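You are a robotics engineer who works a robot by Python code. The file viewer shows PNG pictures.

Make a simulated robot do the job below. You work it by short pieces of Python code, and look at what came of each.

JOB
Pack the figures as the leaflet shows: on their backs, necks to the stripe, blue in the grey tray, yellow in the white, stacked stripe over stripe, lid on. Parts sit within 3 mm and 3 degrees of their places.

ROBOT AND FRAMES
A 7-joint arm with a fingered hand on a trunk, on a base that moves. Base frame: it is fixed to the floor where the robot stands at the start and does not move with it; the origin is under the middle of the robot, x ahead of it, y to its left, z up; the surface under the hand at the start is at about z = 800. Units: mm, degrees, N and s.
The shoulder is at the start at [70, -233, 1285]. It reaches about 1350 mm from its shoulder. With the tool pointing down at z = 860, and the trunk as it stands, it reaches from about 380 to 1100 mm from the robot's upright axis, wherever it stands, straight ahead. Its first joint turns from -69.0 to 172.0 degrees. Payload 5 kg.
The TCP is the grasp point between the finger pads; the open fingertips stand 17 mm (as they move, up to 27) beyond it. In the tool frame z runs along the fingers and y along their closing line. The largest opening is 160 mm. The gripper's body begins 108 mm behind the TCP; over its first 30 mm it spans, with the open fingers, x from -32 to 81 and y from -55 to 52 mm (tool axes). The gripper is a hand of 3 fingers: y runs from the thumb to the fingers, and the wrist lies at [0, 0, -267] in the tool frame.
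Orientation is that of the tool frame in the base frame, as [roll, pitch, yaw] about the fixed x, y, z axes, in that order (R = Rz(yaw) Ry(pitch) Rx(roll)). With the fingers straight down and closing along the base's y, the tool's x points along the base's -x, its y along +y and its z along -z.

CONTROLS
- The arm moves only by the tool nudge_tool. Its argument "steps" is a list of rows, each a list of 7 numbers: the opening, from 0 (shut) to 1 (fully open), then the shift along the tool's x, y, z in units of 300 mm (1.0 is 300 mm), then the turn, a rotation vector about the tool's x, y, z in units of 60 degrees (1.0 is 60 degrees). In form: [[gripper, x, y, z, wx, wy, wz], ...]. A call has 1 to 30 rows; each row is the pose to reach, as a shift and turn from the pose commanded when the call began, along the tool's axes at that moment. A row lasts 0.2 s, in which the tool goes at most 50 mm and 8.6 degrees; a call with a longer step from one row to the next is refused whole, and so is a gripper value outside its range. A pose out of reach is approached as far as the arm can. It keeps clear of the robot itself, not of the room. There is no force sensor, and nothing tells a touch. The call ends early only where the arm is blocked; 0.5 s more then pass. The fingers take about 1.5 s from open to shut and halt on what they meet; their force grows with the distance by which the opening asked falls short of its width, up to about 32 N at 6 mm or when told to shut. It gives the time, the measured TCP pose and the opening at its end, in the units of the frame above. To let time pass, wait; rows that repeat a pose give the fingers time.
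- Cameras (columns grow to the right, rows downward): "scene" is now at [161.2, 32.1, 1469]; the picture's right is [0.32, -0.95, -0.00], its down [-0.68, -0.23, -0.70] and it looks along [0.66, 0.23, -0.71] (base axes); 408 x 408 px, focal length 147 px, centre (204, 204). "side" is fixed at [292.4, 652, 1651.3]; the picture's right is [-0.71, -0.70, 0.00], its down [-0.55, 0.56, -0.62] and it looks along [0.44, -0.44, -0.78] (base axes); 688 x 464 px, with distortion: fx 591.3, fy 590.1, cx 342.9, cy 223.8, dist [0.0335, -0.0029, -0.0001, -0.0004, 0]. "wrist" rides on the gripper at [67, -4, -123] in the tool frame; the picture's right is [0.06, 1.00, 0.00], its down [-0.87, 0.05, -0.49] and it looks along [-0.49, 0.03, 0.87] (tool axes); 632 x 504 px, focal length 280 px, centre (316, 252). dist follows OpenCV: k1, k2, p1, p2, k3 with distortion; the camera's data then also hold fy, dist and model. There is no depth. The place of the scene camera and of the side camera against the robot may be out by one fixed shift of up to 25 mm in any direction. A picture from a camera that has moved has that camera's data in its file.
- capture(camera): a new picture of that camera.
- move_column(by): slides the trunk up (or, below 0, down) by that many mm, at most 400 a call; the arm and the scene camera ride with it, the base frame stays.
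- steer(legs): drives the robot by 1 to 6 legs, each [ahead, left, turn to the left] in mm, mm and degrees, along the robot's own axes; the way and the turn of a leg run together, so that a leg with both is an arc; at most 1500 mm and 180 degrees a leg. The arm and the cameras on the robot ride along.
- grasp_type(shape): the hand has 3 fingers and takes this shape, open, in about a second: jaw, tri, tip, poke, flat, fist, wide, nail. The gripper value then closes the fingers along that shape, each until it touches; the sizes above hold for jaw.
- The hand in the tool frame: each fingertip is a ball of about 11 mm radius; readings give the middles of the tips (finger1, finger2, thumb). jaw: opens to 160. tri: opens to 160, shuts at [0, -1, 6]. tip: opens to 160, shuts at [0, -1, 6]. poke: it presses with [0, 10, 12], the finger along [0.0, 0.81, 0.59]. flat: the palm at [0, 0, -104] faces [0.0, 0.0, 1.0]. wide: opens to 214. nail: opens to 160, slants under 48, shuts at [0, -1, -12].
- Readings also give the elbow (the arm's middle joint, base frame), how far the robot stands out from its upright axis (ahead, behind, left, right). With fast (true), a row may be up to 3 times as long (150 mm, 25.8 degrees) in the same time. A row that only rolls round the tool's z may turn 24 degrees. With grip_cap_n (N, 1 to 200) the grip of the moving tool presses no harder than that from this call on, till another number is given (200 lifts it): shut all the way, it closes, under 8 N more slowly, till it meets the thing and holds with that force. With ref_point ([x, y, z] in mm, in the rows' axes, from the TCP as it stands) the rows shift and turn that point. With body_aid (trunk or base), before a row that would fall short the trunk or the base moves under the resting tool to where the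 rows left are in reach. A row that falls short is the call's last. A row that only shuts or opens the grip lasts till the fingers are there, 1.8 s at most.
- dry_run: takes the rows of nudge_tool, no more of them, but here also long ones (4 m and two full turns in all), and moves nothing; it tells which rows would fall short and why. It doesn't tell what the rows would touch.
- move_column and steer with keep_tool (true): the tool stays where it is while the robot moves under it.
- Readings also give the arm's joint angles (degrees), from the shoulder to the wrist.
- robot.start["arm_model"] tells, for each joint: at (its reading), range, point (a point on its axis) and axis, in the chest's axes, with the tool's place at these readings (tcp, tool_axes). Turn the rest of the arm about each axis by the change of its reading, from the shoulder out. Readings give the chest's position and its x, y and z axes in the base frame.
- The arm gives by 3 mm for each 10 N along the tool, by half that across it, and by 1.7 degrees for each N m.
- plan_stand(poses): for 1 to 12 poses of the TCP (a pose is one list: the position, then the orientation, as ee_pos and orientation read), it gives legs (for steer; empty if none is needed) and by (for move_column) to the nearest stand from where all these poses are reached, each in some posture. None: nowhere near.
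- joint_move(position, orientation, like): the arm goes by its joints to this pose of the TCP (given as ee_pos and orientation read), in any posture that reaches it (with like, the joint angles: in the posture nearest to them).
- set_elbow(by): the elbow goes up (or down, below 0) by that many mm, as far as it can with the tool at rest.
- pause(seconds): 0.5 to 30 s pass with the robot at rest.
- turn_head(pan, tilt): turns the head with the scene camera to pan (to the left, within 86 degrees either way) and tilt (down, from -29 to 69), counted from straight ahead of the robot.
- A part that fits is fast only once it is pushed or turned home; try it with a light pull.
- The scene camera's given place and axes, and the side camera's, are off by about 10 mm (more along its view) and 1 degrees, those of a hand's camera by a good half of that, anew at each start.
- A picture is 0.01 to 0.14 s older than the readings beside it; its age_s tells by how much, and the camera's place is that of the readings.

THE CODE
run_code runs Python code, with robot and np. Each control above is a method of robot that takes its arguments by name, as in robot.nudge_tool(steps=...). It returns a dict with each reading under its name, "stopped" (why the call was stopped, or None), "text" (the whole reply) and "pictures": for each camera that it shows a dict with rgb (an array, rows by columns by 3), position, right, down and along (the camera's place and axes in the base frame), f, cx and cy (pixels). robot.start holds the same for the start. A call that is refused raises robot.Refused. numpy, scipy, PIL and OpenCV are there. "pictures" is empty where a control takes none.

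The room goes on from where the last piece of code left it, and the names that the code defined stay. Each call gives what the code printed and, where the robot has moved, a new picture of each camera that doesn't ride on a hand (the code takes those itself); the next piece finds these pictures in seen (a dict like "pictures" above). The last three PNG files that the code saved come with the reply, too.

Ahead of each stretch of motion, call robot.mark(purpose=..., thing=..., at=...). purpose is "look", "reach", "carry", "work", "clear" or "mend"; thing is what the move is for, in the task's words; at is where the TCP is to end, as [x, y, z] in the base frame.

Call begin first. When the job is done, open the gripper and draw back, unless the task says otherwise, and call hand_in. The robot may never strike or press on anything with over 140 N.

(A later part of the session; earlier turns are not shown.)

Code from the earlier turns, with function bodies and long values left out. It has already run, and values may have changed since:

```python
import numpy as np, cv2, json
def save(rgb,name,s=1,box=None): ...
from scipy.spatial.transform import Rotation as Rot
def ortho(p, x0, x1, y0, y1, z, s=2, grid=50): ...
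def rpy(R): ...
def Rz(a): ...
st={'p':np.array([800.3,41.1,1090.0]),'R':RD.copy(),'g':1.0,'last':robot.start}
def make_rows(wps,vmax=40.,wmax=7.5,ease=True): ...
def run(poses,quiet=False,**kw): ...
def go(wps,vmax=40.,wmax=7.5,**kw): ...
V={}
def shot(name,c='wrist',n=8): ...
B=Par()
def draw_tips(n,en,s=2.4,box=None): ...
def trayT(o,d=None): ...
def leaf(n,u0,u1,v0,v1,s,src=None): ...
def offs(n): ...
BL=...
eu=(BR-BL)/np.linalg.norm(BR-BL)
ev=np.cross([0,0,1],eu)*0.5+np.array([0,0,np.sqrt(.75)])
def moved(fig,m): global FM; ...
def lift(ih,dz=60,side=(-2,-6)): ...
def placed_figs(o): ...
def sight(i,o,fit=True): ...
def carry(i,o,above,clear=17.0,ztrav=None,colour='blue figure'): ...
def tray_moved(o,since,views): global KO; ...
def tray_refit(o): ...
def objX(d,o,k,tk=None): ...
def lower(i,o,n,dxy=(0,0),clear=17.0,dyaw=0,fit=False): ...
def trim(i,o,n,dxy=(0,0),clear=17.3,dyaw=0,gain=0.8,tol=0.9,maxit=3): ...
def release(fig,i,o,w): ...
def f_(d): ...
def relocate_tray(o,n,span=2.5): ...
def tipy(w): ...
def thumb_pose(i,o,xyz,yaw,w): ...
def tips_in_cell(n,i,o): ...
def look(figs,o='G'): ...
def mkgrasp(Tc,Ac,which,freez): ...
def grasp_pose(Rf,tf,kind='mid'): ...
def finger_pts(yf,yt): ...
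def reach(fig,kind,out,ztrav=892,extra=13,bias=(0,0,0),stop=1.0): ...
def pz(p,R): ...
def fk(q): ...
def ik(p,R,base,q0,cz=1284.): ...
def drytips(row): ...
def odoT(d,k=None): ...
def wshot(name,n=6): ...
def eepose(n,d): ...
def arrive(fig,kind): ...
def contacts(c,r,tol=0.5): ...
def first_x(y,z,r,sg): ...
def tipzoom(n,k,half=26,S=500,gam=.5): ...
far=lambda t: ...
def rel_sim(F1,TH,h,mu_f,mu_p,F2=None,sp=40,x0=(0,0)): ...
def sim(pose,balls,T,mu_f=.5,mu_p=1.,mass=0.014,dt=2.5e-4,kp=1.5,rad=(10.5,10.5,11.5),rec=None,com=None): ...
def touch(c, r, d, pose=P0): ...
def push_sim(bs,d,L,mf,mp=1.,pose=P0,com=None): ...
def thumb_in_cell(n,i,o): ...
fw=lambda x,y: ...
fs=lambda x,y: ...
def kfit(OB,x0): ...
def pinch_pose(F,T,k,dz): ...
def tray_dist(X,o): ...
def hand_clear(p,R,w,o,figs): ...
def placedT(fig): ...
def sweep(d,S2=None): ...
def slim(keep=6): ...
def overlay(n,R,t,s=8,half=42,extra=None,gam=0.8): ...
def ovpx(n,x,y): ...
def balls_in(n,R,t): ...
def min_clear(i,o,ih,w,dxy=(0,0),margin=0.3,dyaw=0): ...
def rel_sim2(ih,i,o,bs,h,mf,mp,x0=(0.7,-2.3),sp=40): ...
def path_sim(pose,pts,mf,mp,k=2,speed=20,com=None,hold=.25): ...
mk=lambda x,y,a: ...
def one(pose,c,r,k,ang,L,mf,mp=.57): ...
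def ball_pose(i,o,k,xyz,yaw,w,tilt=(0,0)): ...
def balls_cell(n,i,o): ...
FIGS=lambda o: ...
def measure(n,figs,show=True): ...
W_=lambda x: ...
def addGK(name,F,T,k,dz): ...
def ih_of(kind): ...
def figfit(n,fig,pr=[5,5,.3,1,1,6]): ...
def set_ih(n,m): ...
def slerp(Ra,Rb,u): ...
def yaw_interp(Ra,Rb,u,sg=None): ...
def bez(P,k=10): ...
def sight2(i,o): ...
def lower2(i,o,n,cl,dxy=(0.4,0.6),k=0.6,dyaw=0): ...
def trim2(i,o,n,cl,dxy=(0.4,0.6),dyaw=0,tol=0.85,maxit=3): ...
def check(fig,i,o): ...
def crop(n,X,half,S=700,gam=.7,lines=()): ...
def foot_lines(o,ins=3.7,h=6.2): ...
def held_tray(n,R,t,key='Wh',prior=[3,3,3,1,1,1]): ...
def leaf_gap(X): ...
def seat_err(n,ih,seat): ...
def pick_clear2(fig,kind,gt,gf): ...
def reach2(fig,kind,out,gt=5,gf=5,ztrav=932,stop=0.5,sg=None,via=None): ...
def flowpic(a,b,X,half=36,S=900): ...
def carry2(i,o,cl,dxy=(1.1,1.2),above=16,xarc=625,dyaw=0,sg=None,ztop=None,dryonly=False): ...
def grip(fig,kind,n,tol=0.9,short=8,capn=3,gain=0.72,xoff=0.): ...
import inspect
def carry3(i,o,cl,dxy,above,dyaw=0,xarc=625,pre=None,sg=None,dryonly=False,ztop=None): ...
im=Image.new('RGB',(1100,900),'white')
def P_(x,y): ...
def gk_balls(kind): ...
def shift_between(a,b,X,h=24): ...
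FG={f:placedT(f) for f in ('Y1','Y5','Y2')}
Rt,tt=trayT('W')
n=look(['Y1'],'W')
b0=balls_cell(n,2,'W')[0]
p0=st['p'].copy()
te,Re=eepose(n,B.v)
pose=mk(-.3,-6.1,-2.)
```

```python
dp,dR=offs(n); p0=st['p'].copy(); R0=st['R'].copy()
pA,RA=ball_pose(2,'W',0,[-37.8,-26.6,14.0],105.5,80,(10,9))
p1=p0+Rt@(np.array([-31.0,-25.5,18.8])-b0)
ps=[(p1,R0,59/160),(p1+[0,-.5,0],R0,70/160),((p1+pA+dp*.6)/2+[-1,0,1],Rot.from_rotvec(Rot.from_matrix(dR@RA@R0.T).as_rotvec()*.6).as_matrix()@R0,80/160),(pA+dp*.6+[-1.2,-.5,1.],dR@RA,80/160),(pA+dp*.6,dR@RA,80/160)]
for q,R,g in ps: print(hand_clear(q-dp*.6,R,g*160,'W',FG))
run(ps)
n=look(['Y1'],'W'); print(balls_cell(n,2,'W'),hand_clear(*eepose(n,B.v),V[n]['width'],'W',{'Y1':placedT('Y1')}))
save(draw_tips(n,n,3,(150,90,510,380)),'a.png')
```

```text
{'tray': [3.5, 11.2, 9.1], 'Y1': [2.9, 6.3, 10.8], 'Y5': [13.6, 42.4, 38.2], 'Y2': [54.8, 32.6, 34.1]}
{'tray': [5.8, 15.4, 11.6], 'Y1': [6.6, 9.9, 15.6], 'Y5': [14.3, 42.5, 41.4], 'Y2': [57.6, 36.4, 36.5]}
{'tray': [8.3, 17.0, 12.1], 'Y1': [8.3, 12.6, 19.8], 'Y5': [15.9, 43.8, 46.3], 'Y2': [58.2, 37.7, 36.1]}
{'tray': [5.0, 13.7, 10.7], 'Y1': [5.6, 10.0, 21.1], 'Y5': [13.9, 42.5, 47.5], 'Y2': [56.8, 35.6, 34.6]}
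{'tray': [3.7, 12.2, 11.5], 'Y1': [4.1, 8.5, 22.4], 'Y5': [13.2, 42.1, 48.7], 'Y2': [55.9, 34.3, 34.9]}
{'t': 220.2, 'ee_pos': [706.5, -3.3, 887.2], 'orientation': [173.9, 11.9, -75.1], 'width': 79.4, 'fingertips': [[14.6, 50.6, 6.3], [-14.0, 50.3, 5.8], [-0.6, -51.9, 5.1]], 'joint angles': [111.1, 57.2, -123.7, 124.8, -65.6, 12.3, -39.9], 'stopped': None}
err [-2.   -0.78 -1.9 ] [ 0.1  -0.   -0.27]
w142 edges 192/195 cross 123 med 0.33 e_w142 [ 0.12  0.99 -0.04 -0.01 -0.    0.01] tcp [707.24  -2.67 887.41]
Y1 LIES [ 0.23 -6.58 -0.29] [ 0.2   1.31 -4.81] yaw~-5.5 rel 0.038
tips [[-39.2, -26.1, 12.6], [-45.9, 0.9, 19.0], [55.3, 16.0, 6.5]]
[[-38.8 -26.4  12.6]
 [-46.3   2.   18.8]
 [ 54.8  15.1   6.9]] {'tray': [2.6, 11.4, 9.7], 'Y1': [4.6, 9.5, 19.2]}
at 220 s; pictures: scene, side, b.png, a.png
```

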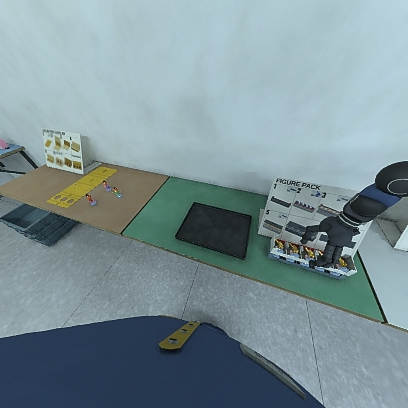

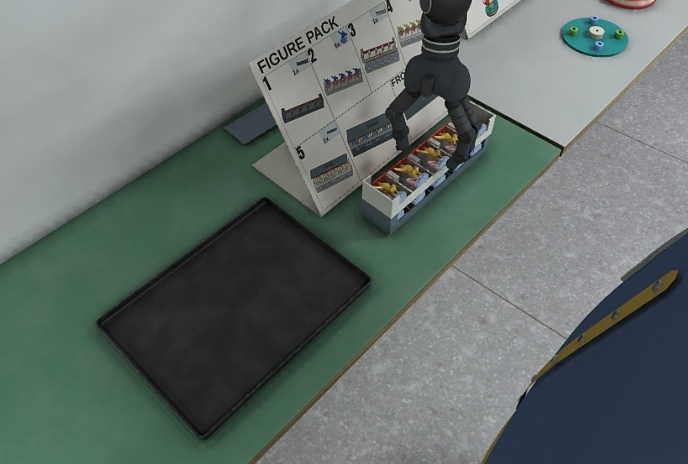

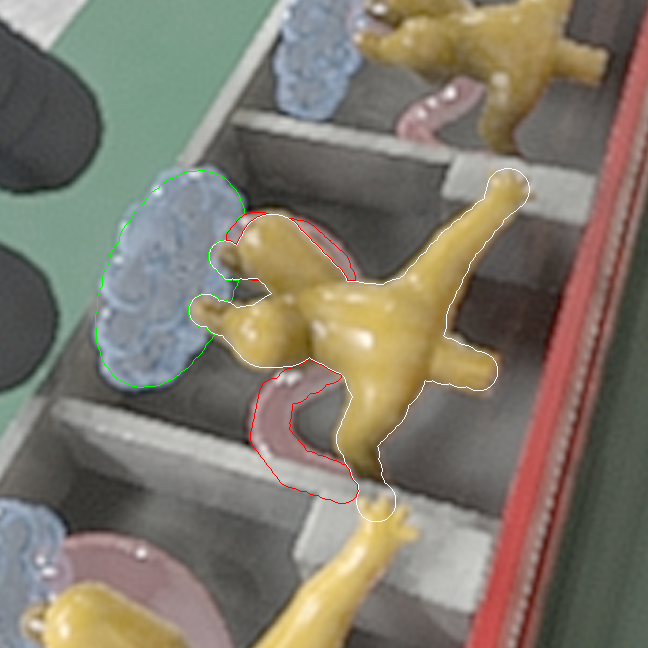

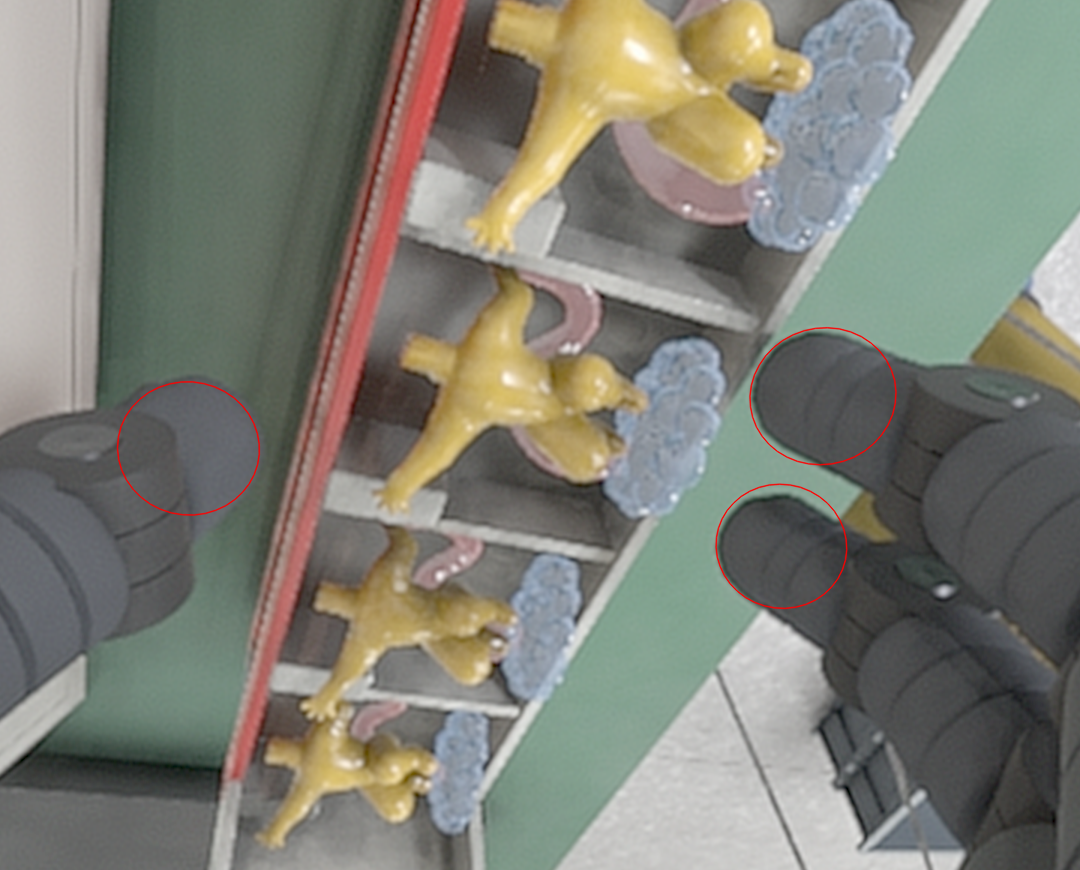

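```python
FR=((.4,.57),(.7,.7),(.9,1.))
pose=mk(.23,-6.58,-5.5)
for c,ang,L in (([-35,-22,13.3],30,3.5),([-35,-22,13.3],38,3.5),([-34,-23.5,13.3],30,3.5)):
    res=[one(pose,c,10.5,0,ang,L,mf,mp) for mf,mp in FR]
    print(c,ang,L,res[0][0],[ (r[1].tolist(),r[2]) for r in res])
pose=mk(3.1,-4.7,-6.); kn=pose[0]@[18.8,22,12.4]+pose[1]; print(kn)
for off,z,ang,L in ((-3,15,170,4),(-3,15,150,4),(-6,15,150,4),(0,15,150,4),(-3,15,135,4)):
    c=[kn[0]+13,kn[1]+off,z]; res=[one(pose,c,11.5,2,ang,L,mf,mp) for mf,mp in FR]
    print(np.round(c,1),ang,L,res[0][0],[ (r[1].tolist(),r[2]) for r in res])
```

```text
[-35, -22, 13.3] 30 3.5 [-34.9 -21.9  13.3] [([3.2, -4.8, 0.1, -5.2], np.float64(0.13)), ([3.0, -5.0, 0.1, -4.9], np.float64(0.34)), ([2.6, -5.4, 0.1, -4.1], np.float64(0.79))]
[-35, -22, 13.3] 38 3.5 [-34.9 -21.9  13.3] [([3.1, -4.8, 0.1, -6.2], np.float64(0.13)), ([2.8, -5.0, 0.1, -5.4], np.float64(0.46)), ([2.3, -5.5, 0.1, -4.7], np.float64(1.1))]
[-34, -23.5, 13.3] 30 3.5 [-33.6 -23.3  13.3] [([3.2, -4.7, 0.1, -5.1], np.float64(0.12)), ([3.0, -4.9, 0.1, -4.8], np.float64(0.34)), ([2.7, -5.3, 0.1, -4.3], np.float64(0.8))]
[24.1  15.21 12.1 ]
[37.1 12.2 15. ] 170 4 [37.9 12.1 15. ] [([1.8, -3.7, 0.1, -0.6], np.float64(0.1)), ([1.6, -3.7, 0.1, -1.0], np.float64(0.14)), ([0.4, -5.2, 0.1, -2.9], np.float64(0.21))]
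[37.1 12.2 15. ] 150 4 [37.8 11.8 15. ] [([1.7, -3.8, 0.1, -0.7], np.float64(0.09)), ([1.6, -3.8, 0.1, -1.2], np.float64(0.12)), ([1.2, -4.3, 0.1, -1.8], np.float64(0.18))]
[37.1  9.2 15. ] 150 4 [37.   9.3 15. ] [([2.6, -2.9, 0.1, -0.4], np.float64(0.09)), ([3.1, -2.3, 0.1, -0.3], np.float64(0.09)), ([1.6, -3.7, 0.1, -1.3], np.float64(0.16))]
[37.1 15.2 15. ] 150 4 [38.3 14.5 15. ] [([1.3, -4.5, 0.1, -1.4], np.float64(0.09)), ([1.2, -4.4, 0.1, -1.7], np.float64(0.13)), ([1.3, -4.3, 0.1, -1.8], np.float64(0.2))]
[37.1 12.2 15. ] 135 4 [37.8 11.5 15. ] [([2.0, -3.8, 0.1, -1.1], np.float64(0.09)), ([1.9, -3.7, 0.1, -1.5], np.float64(0.1)), ([1.9, -3.6, 0.1, -1.6], np.float64(0.15))]
at 220 s; pictures: none, as the robot has not moved
```

```python
b0=balls_cell(n,2,'W')[0]; p0=st['p'].copy()
r=go([(p0+Rt@(np.array([-34.6,-22.9,13.5])-b0),None,None,3.5),(p0+Rt@(np.array([-31.5,-21.0,13.8])-b0),None,None,3.)])
n=look(['Y1'],'W'); print(balls_cell(n,2,'W'),hand_clear(*eepose(n,B.v),V[n]['width'],'W',{'Y1':placedT('Y1')}))
```

```text
{'t': 221.3, 'ee_pos': [716.0, 0.8, 888.6], 'orientation': [173.9, 11.9, -75.1], 'width': 79.5, 'fingertips': [[14.7, 50.8, 5.8], [-14.0, 50.3, 5.8], [-0.6, -51.9, 5.1]], 'joint angles': [110.8, 56.2, -123.1, 123.9, -65.6, 12.7, -39.7], 'stopped': None}
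err [ 0.23 -2.12 -1.7 ] [ 0.1  -0.   -0.27]
w143 edges 192/196 cross 125 med 0.39 e_w143 [ 0.38  1.69  0.85 -0.    0.02  0.  ] tcp [716.22   3.09 889.52]
Y1 LIES [ 2.91 -4.79 -0.19] [-0.15  1.06 -7.03] yaw~-7.6 rel 0.038
tips [[-30.3, -20.6, 15.3], [-36.9, 6.7, 21.1], [64.3, 21.6, 8.5]]
[[-29.9 -20.7  14.8]
 [-37.3   7.7  21. ]
 [ 63.9  20.8   8.9]] {'tray': [-0.2, 9.0, 19.0], 'Y1': [-0.2, 5.9, 25.1]}
at 221 s; pictures: scene, side, b.png
```

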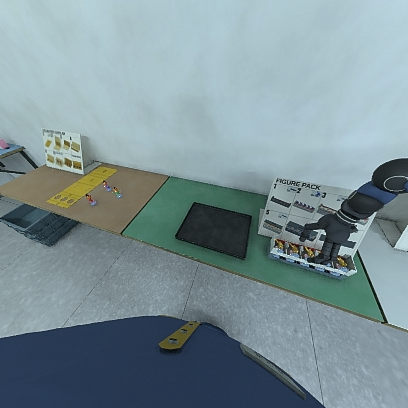

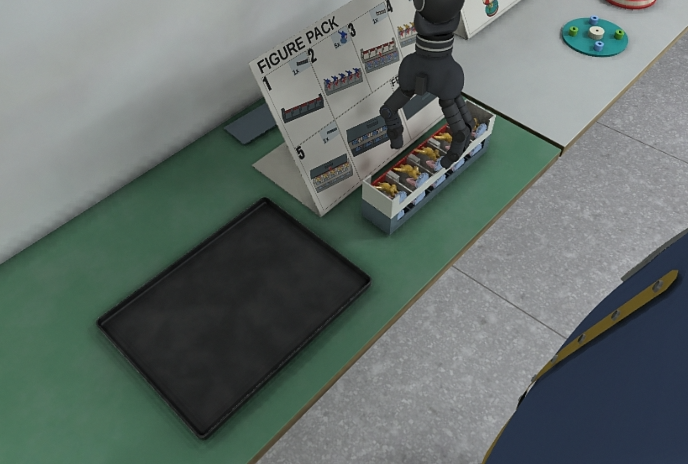

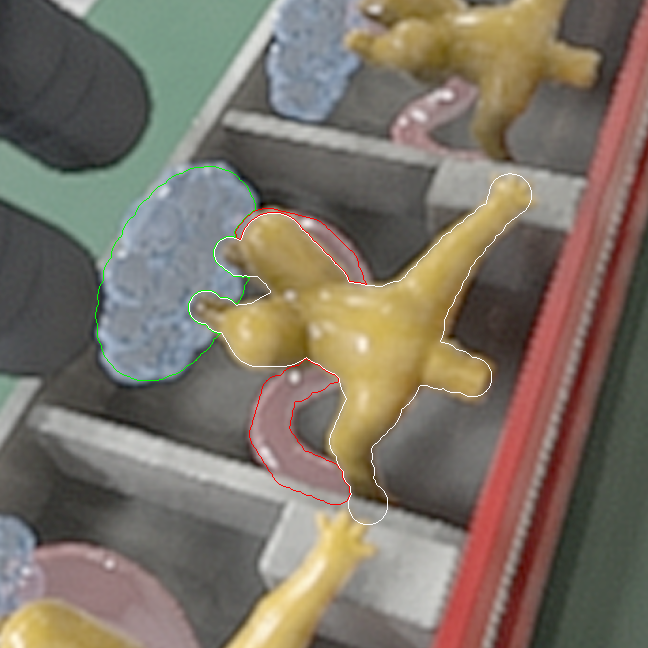

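```python
pose=mk(2.9,-4.8,-7.6); kn=pose[0]@[18.8,22,12.4]+pose[1]; print(kn)
for off,z,ang,L in ((-4,15.8,150,5.3),(-4,15.8,160,5.3),(-2.5,15.8,150,5.3),(-5.5,15.8,155,5.3)):
    c=[kn[0]+13,kn[1]+off,z]; res=[one(pose,c,11.5,2,ang,L,mf,mp) for mf,mp in FR]
    print(np.round(c,1),ang,L,res[0][0],[ (r[1].tolist(),r[2]) for r in res])
FG={f:placedT(f) for f in ('Y1','Y5','Y2')}
b0=balls_cell(n,2,'W')[2]; p0=st['p'].copy(); te,Re=eepose(n,B.v); tgt=np.array([kn[0]+16.5,kn[1]-5.0,16.2])
wps=[(p0+[-4,-2.5,3],None,None,7),(p0+Rt@(tgt+[5,-1,1]-b0),None,None,12),(p0+Rt@(tgt-b0),None,None,5)]
ps=make_rows(wps); hc=[hand_clear(te+q-p0,Re,80,'W',FG) for q,R,g in ps]
for h in hc: print(h)
assert min(min(h['tray']) for h in hc)>2 and min(min(h['Y1']+h['Y5']) for h in hc)>1.5
print(hand_clear(te+Rt@(tgt+[-8,4,0]-b0),Re,80,'W',FG))
robot.mark(purpose='mend',thing='yellow figure',at=(ps[-1][0]+[-7,4,0]).round(1).tolist())
run(ps)
n=look(['Y1'],'W'); print(balls_cell(n,2,'W'),hand_clear(*eepose(n,B.v),V[n]['width'],'W',{'Y1':placedT('Y1')}))
```

```text
[24.44 14.52 12.1 ]
[37.4 10.5 15.8] 150 5.3 [37.8 10.3 15.8] [([1.4, -3.3, 0.1, -0.5], np.float64(0.1)), ([1.4, -2.9, 0.1, -0.7], np.float64(0.12)), ([0.3, -4.3, 0.1, -2.1], np.float64(0.19))]
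[37.4 10.5 15.8] 160 5.3 [37.8 10.4 15.8] [([1.5, -3.1, 0.1, -0.3], np.float64(0.09)), ([1.7, -2.7, 0.1, -0.5], np.float64(0.13)), ([-0.3, -4.9, 0.1, -2.7], np.float64(0.2))]
[37.4 12.  15.8] 150 5.3 [38.1 11.6 15.8] [([1.0, -3.8, 0.1, -0.7], np.float64(0.09)), ([0.5, -4.2, 0.1, -1.7], np.float64(0.13)), ([0.3, -4.3, 0.1, -2.1], np.float64(0.2))]
[37.4  9.  15.8] 155 5.3 [37.3  9.1 15.8] [([2.1, -2.5, 0.1, -0.3], np.float64(0.08)), ([2.7, -2.0, 0.1, -0.5], np.float64(0.11)), ([0.4, -4.1, 0.1, -1.8], np.float64(0.18))]
{'tray': [2.2, 11.8, 17.7], 'Y1': [2.8, 8.2, 23.0], 'Y5': [15.5, 45.0, 55.2], 'Y2': [51.0, 29.0, 37.1]}
{'tray': [8.9, 17.2, 13.6], 'Y1': [10.5, 14.2, 16.5], 'Y5': [16.3, 44.5, 48.3], 'Y2': [56.7, 36.2, 36.5]}
{'tray': [14.5, 23.6, 9.6], 'Y1': [20.2, 22.0, 9.5], 'Y5': [19.0, 44.9, 39.7], 'Y2': [64.6, 45.4, 35.7]}
{'tray': [17.3, 26.7, 6.9], 'Y1': [24.1, 26.4, 5.0], 'Y5': [22.3, 47.1, 36.7], 'Y2': [66.9, 48.7, 33.3]}
{'tray': [18.2, 27.7, 5.7], 'Y1': [25.2, 28.0, 2.9], 'Y5': [23.9, 48.4, 36.2], 'Y2': [67.1, 49.4, 31.7]}
{'tray': [23.9, 33.5, 2.9], 'Y1': [30.0, 35.6, -5.3], 'Y5': [32.2, 56.1, 37.4], 'Y2': [67.0, 51.7, 25.4]}
{'t': 222.7, 'ee_pos': [694.2, -9.3, 896.9], 'orientation': [174.0, 11.9, -74.8], 'width': 79.5, 'fingertips': [[14.7, 50.8, 5.8], [-14.0, 50.3, 5.8], [-0.6, -51.9, 5.1]], 'joint angles': [111.9, 58.8, -123.1, 126.6, -67.0, 12.6, -39.9], 'stopped': None}
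err [ 1.33 -0.83 -0.7 ] [ 0.12 -0.1   0.01]
w144 edges 202/202 cross 121 med 0.23 e_w144 [-1.38  0.84  0.53  0.01  0.01  0.  ] tcp [692.92  -8.62 896.9 ]
Y1 LIES [ 2.55 -4.81 -0.36] [ 0.6   2.35 -6.17] yaw~-7.5 rel 0.032
tips [[-53.5, -32.5, 22.7], [-60.3, -5.2, 28.5], [40.8, 10.3, 15.9]]
[[-53.1 -32.6  22.2]
 [-60.7  -4.2  28.3]
 [ 40.4   9.5  16.3]] {'tray': [18.2, 27.8, 5.6], 'Y1': [25.2, 27.9, 2.7]}
at 223 s; pictures: scene, side, b.png
```

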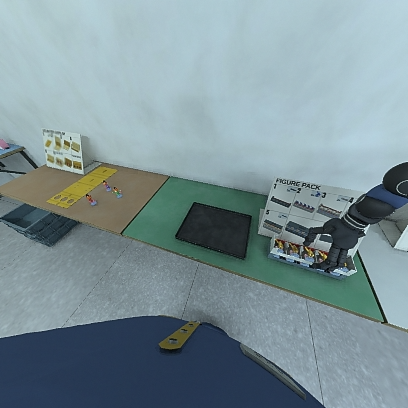

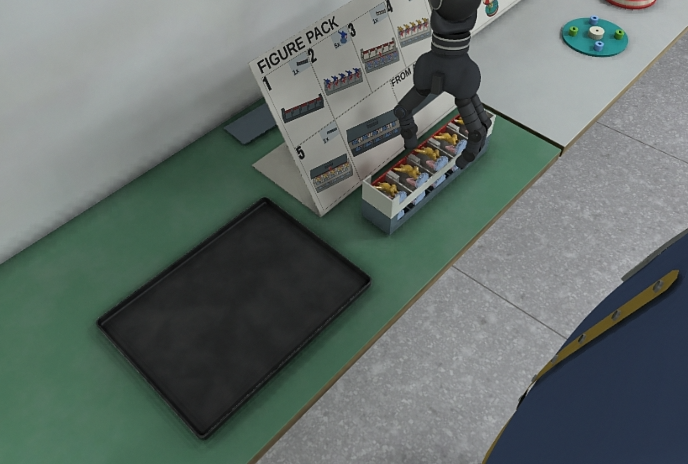

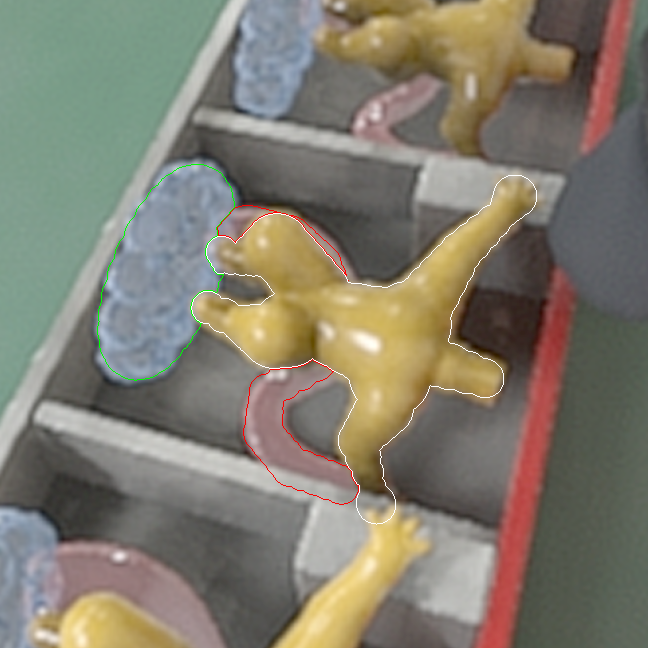

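```python
ang=152; d=np.array([np.cos(np.radians(ang)),np.sin(np.radians(ang)),0]); p0=st['p'].copy()
r=go([(p0+Rt@d*7.5,None,None,3.)])
n=look(['Y1'],'W'); print(balls_cell(n,2,'W'),hand_clear(*eepose(n,B.v),V[n]['width'],'W',{'Y1':placedT('Y1')}))
```

```text
{'t': 223.7, 'ee_pos': [687.3, -5.0, 897.5], 'orientation': [174.0, 11.9, -74.8], 'width': 79.4, 'fingertips': [[14.7, 50.8, 5.8], [-14.0, 50.3, 5.8], [-0.6, -51.9, 5.1]], 'joint angles': [111.8, 58.9, -122.8, 127.6, -67.1, 12.3, -39.0], 'stopped': None}
err [ 1.07 -0.02 -0.1 ] [ 0.12 -0.1   0.01]
w145 edges 195/196 cross 117 med 0.26 e_w145 [-1.23  0.14  0.35 -0.    0.02  0.01] tcp [686.2   -4.87 898.15]
Y1 LIES [ 1.55 -3.34 -0.38] [ 0.45  3.25 -0.35] yaw~-2.1 rel 0.026
tips [[-60.2, -28.7, 23.9], [-67.0, -1.4, 29.7], [34.1, 14.1, 17.2]]
[[-59.7 -28.8  23.4]
 [-67.3  -0.4  29.6]
 [ 33.7  13.3  17.6]] {'tray': [23.7, 33.5, 4.4], 'Y1': [28.8, 33.6, -0.5]}
at 224 s; pictures: scene, side, b.png
```

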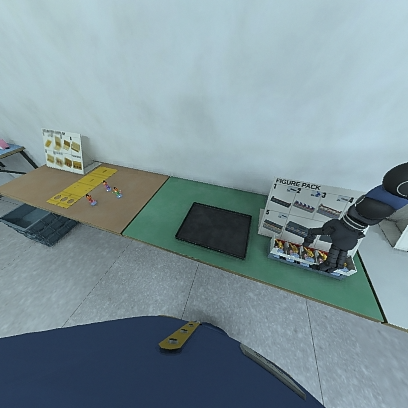

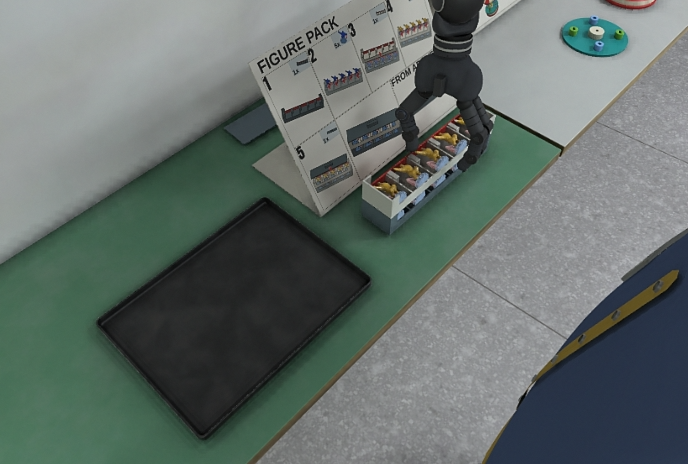

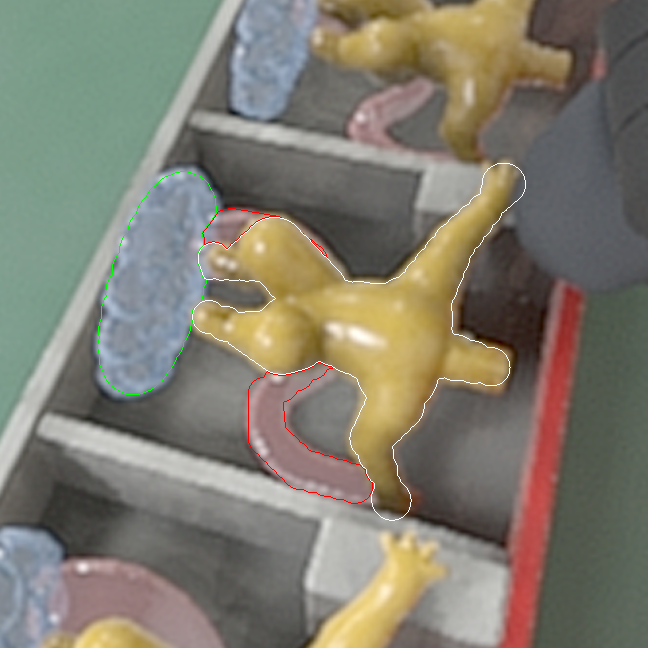

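```python
r=run([(st['p']+Rt@d*1.2,st['R'].copy(),st['g'])])
n=look(['Y1'],'W'); print(balls_cell(n,2,'W'))
measure(n,['Y5','Y2','Y4'],show=False)
```

```text
{'t': 224.1, 'ee_pos': [686.2, -4.8, 896.5], 'orientation': [173.9, 11.9, -74.8], 'width': 79.4, 'fingertips': [[14.7, 50.8, 5.8], [-14.0, 50.3, 5.8], [-0.6, -51.9, 5.1]], 'joint angles': [111.8, 58.9, -122.8, 127.6, -67.0, 12.3, -39.0], 'stopped': None}
err [ 1.03 -0.38 -1.1 ] [ 0.1  -0.    0.03]
w146 edges 191/192 cross 116 med 0.28 e_w146 [-0.99  0.34  0.59 -0.    0.01  0.02] tcp [685.56  -4.34 897.66]
Y1 LIES [ 1.35 -2.99 -0.34] [-0.41  3.1   0.71] yaw~-1.0 rel 0.026
tips [[-60.9, -28.2, 23.5], [-67.6, -0.9, 29.3], [33.5, 14.7, 16.6]]
[[-60.4 -28.3  23. ]
 [-67.9   0.1  29.1]
 [ 33.   13.8  17.1]]
Y5 LIES [ 2.18 -1.34 -0.15] [-0.41  1.64  1.43] yaw~0.5 rel 0.027
Y2 LIES [ 1.57 -3.9  -0.04] [ 0.42  1.04 -0.17] yaw~-0.7 rel 0.038
Y4 LIES [ 1.86 -1.66 -0.22] [-1.46  1.19 -0.36] yaw~-1.0 rel 0.027
at 224 s; pictures: scene, side, b.png
```

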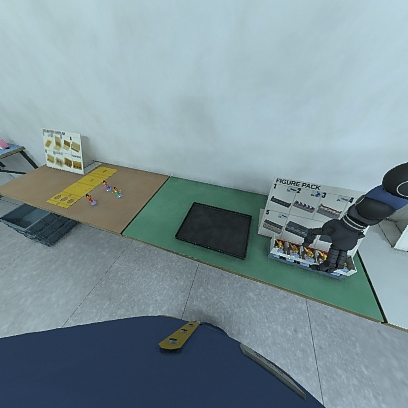

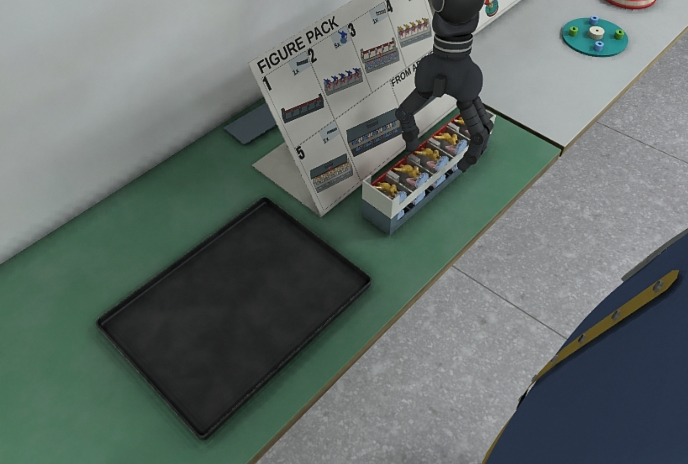

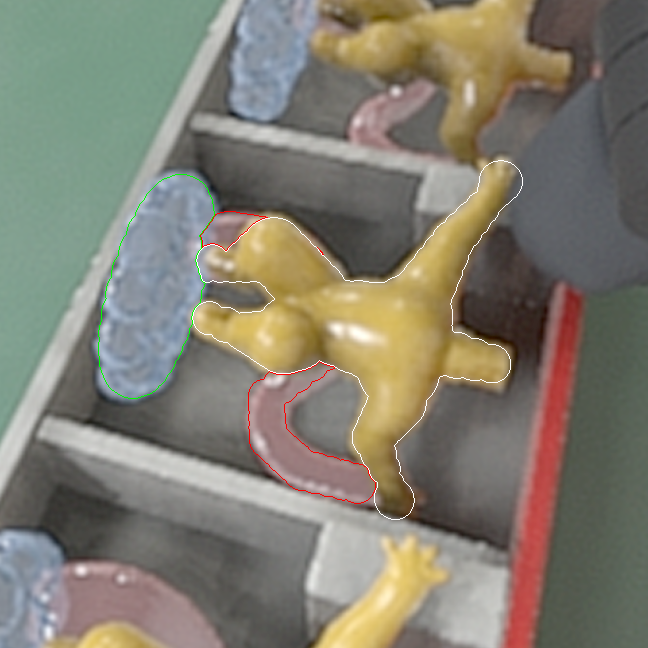

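```python
slim()
print(list(V.keys()))
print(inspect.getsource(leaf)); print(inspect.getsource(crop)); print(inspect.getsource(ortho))
import os; print([f for f in os.listdir('.') if f.endswith('png')])
p=shot('s9','side',12); 
im=np.asarray(V['s9']['sh']); print(im.shape, im.dtype)
save(cv2.resize(im[60:230,200:380],None,fx=6,fy=6,interpolation=cv2.INTER_CUBIC),'a.png')
```

```text
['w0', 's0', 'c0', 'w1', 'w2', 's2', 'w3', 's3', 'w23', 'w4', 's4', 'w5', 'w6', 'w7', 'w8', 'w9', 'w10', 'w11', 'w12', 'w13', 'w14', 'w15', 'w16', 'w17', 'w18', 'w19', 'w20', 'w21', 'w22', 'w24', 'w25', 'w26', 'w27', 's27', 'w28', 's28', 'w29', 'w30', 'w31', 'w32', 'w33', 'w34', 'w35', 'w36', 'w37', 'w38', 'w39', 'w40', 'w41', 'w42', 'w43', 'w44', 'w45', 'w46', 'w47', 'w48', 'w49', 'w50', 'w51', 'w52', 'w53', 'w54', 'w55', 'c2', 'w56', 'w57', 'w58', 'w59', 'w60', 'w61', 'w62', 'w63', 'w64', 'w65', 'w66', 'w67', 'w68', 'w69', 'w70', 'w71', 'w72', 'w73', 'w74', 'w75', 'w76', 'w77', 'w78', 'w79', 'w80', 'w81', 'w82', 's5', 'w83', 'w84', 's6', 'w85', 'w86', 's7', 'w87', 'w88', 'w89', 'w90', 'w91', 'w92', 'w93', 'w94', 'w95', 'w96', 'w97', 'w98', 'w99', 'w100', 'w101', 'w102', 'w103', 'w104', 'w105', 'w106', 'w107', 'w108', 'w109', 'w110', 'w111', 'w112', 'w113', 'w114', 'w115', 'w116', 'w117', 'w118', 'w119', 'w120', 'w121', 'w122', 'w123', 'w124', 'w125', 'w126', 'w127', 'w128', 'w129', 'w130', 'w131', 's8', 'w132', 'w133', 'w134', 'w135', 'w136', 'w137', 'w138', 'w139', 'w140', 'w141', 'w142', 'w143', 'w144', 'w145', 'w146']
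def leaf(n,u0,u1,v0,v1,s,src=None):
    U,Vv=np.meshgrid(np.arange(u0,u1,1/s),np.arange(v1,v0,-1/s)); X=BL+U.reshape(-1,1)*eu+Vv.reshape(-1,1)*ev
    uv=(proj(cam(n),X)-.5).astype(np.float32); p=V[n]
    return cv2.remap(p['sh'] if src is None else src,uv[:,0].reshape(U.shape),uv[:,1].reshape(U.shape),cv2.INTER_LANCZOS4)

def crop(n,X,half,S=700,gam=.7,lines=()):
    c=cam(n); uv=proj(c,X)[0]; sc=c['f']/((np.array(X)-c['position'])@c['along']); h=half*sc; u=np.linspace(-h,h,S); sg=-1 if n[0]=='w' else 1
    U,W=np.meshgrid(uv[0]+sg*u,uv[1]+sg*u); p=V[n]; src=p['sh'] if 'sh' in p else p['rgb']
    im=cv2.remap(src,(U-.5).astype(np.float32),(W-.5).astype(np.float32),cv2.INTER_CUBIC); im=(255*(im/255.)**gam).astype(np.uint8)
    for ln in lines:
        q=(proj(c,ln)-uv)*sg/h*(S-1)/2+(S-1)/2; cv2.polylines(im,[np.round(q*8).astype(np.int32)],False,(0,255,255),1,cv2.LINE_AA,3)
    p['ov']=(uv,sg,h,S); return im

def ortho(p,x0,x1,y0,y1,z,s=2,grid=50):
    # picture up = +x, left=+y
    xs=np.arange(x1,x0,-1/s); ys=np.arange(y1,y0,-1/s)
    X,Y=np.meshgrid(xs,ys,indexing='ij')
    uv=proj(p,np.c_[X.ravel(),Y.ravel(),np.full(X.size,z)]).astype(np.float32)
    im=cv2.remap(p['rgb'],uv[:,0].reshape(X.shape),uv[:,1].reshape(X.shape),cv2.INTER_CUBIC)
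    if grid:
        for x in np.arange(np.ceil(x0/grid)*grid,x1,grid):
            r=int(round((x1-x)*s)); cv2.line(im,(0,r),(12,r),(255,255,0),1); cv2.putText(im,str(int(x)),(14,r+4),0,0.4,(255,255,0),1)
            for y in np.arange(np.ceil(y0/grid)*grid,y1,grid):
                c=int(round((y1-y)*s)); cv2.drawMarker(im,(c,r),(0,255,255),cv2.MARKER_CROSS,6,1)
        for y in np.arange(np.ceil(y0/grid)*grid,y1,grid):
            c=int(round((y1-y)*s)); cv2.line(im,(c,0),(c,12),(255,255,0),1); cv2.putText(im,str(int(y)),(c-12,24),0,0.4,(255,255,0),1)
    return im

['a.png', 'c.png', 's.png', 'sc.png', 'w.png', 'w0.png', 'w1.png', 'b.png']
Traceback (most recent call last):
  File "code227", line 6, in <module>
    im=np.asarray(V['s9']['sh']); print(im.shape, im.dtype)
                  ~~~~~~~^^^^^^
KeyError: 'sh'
at 224 s; pictures: none, as the robot has not moved
```

```python
im=np.asarray(V['s9']['rgb']); save(cv2.resize(im[60:230,200:380],None,fx=6,fy=6,interpolation=cv2.INTER_CUBIC),'a.png')
for k in ('w0','w1','w2','w3','w4','w5'): print(k,V[k]['ee'],rpy(V[k]['Ree']).round(0),list(V[k].keys()))
print(BL,eu,ev)
```

```text
w0 [ 800.3   41.1 1090. ] [180.  -0. 180.] ['position', 'right', 'down', 'along', 'f', 'cx', 'cy', 'age_s', 'rgb', 'rgbf', 'ee_pos', 'orientation', 'r', 'ee', 'Ree', 'tips', 'sh', 'ee0', 'lab', 'sl', 'eg', 'ee1']
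w1 [ 739.9  200.9 1034. ] [180.  -0. 180.] ['position', 'right', 'down', 'along', 'f', 'cx', 'cy', 'age_s', 'rgb', 'rgbf', 'ee_pos', 'orientation', 'r', 'ee', 'Ree', 'tips', 'cmd', 'width', 'sh', 'ee0', 'lab', 'sl', 'eg', 'ee1']
w2 [701.9 385.2 940. ] [180.  -0. 180.] ['position', 'right', 'down', 'along', 'f', 'cx', 'cy', 'age_s', 'rgb', 'rgbf', 'ee_pos', 'orientation', 'r', 'ee', 'Ree', 'tips', 'cmd', 'width', 'sh', 'ee0', 'lab', 'sl', 'eg', 'ee1', 'ov']
w3 [701.9 385.1 940.1] [180.  -0. 180.] ['position', 'right', 'down', 'along', 'f', 'cx', 'cy', 'age_s', 'rgb', 'rgbf', 'ee_pos', 'orientation', 'r', 'ee', 'Ree', 'tips', 'cmd', 'width', 'sh', 'ee0', 'sl', 'ee1']
w4 [660.9 372.5 885.9] [180.  -0. -99.] ['position', 'right', 'down', 'along', 'f', 'cx', 'cy', 'age_s', 'rgb', 'ee_pos', 'orientation', 'r', 'ee', 'Ree', 'tips', 'cmd', 'width', 'ee0', 'sl', 'ee1']
w5 [663.  374.1 830.4] [180.  -0. -99.] ['position', 'right', 'down', 'along', 'f', 'cx', 'cy', 'age_s', 'rgb', 'ee_pos', 'orientation', 'r', 'ee', 'Ree', 'tips', 'cmd', 'width', 'ee0', 'sl', 'ee1']
[783.7  196.74 806.67] [ 0.02 -1.    0.  ] [0.5  0.01 0.87]
at 224 s; pictures: a.png
```

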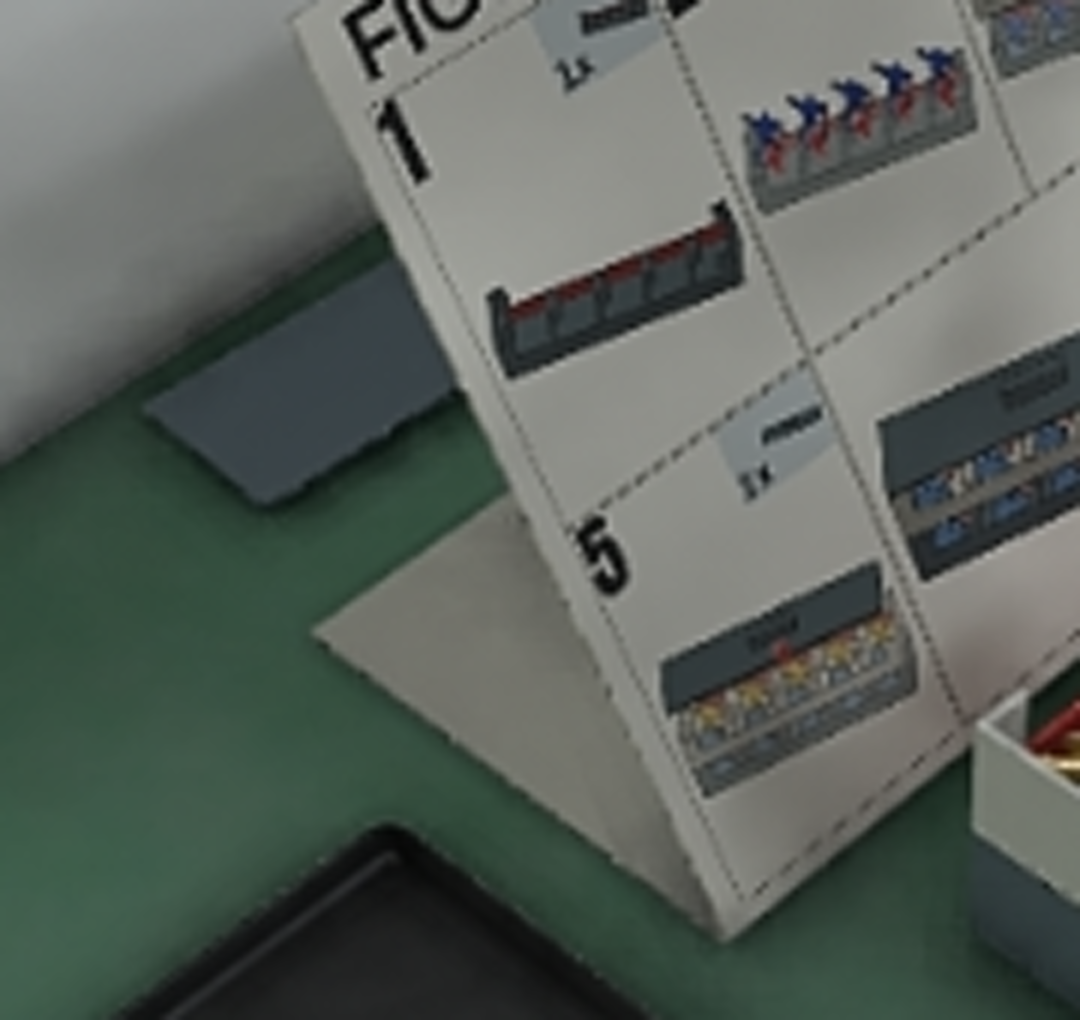

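```python
im=leaf('w0',0,420,0,300,2.5); save(im,'a.png')
save(cv2.resize(V['w0']['sh'],None,fx=1.8,fy=1.8,interpolation=cv2.INTER_CUBIC),'b.png')
save(cv2.resize(V['w146']['sh'],None,fx=1.8,fy=1.8,interpolation=cv2.INTER_CUBIC),'c.png')
```

```text
at 224 s; pictures: a.png, b.png, c.png
```

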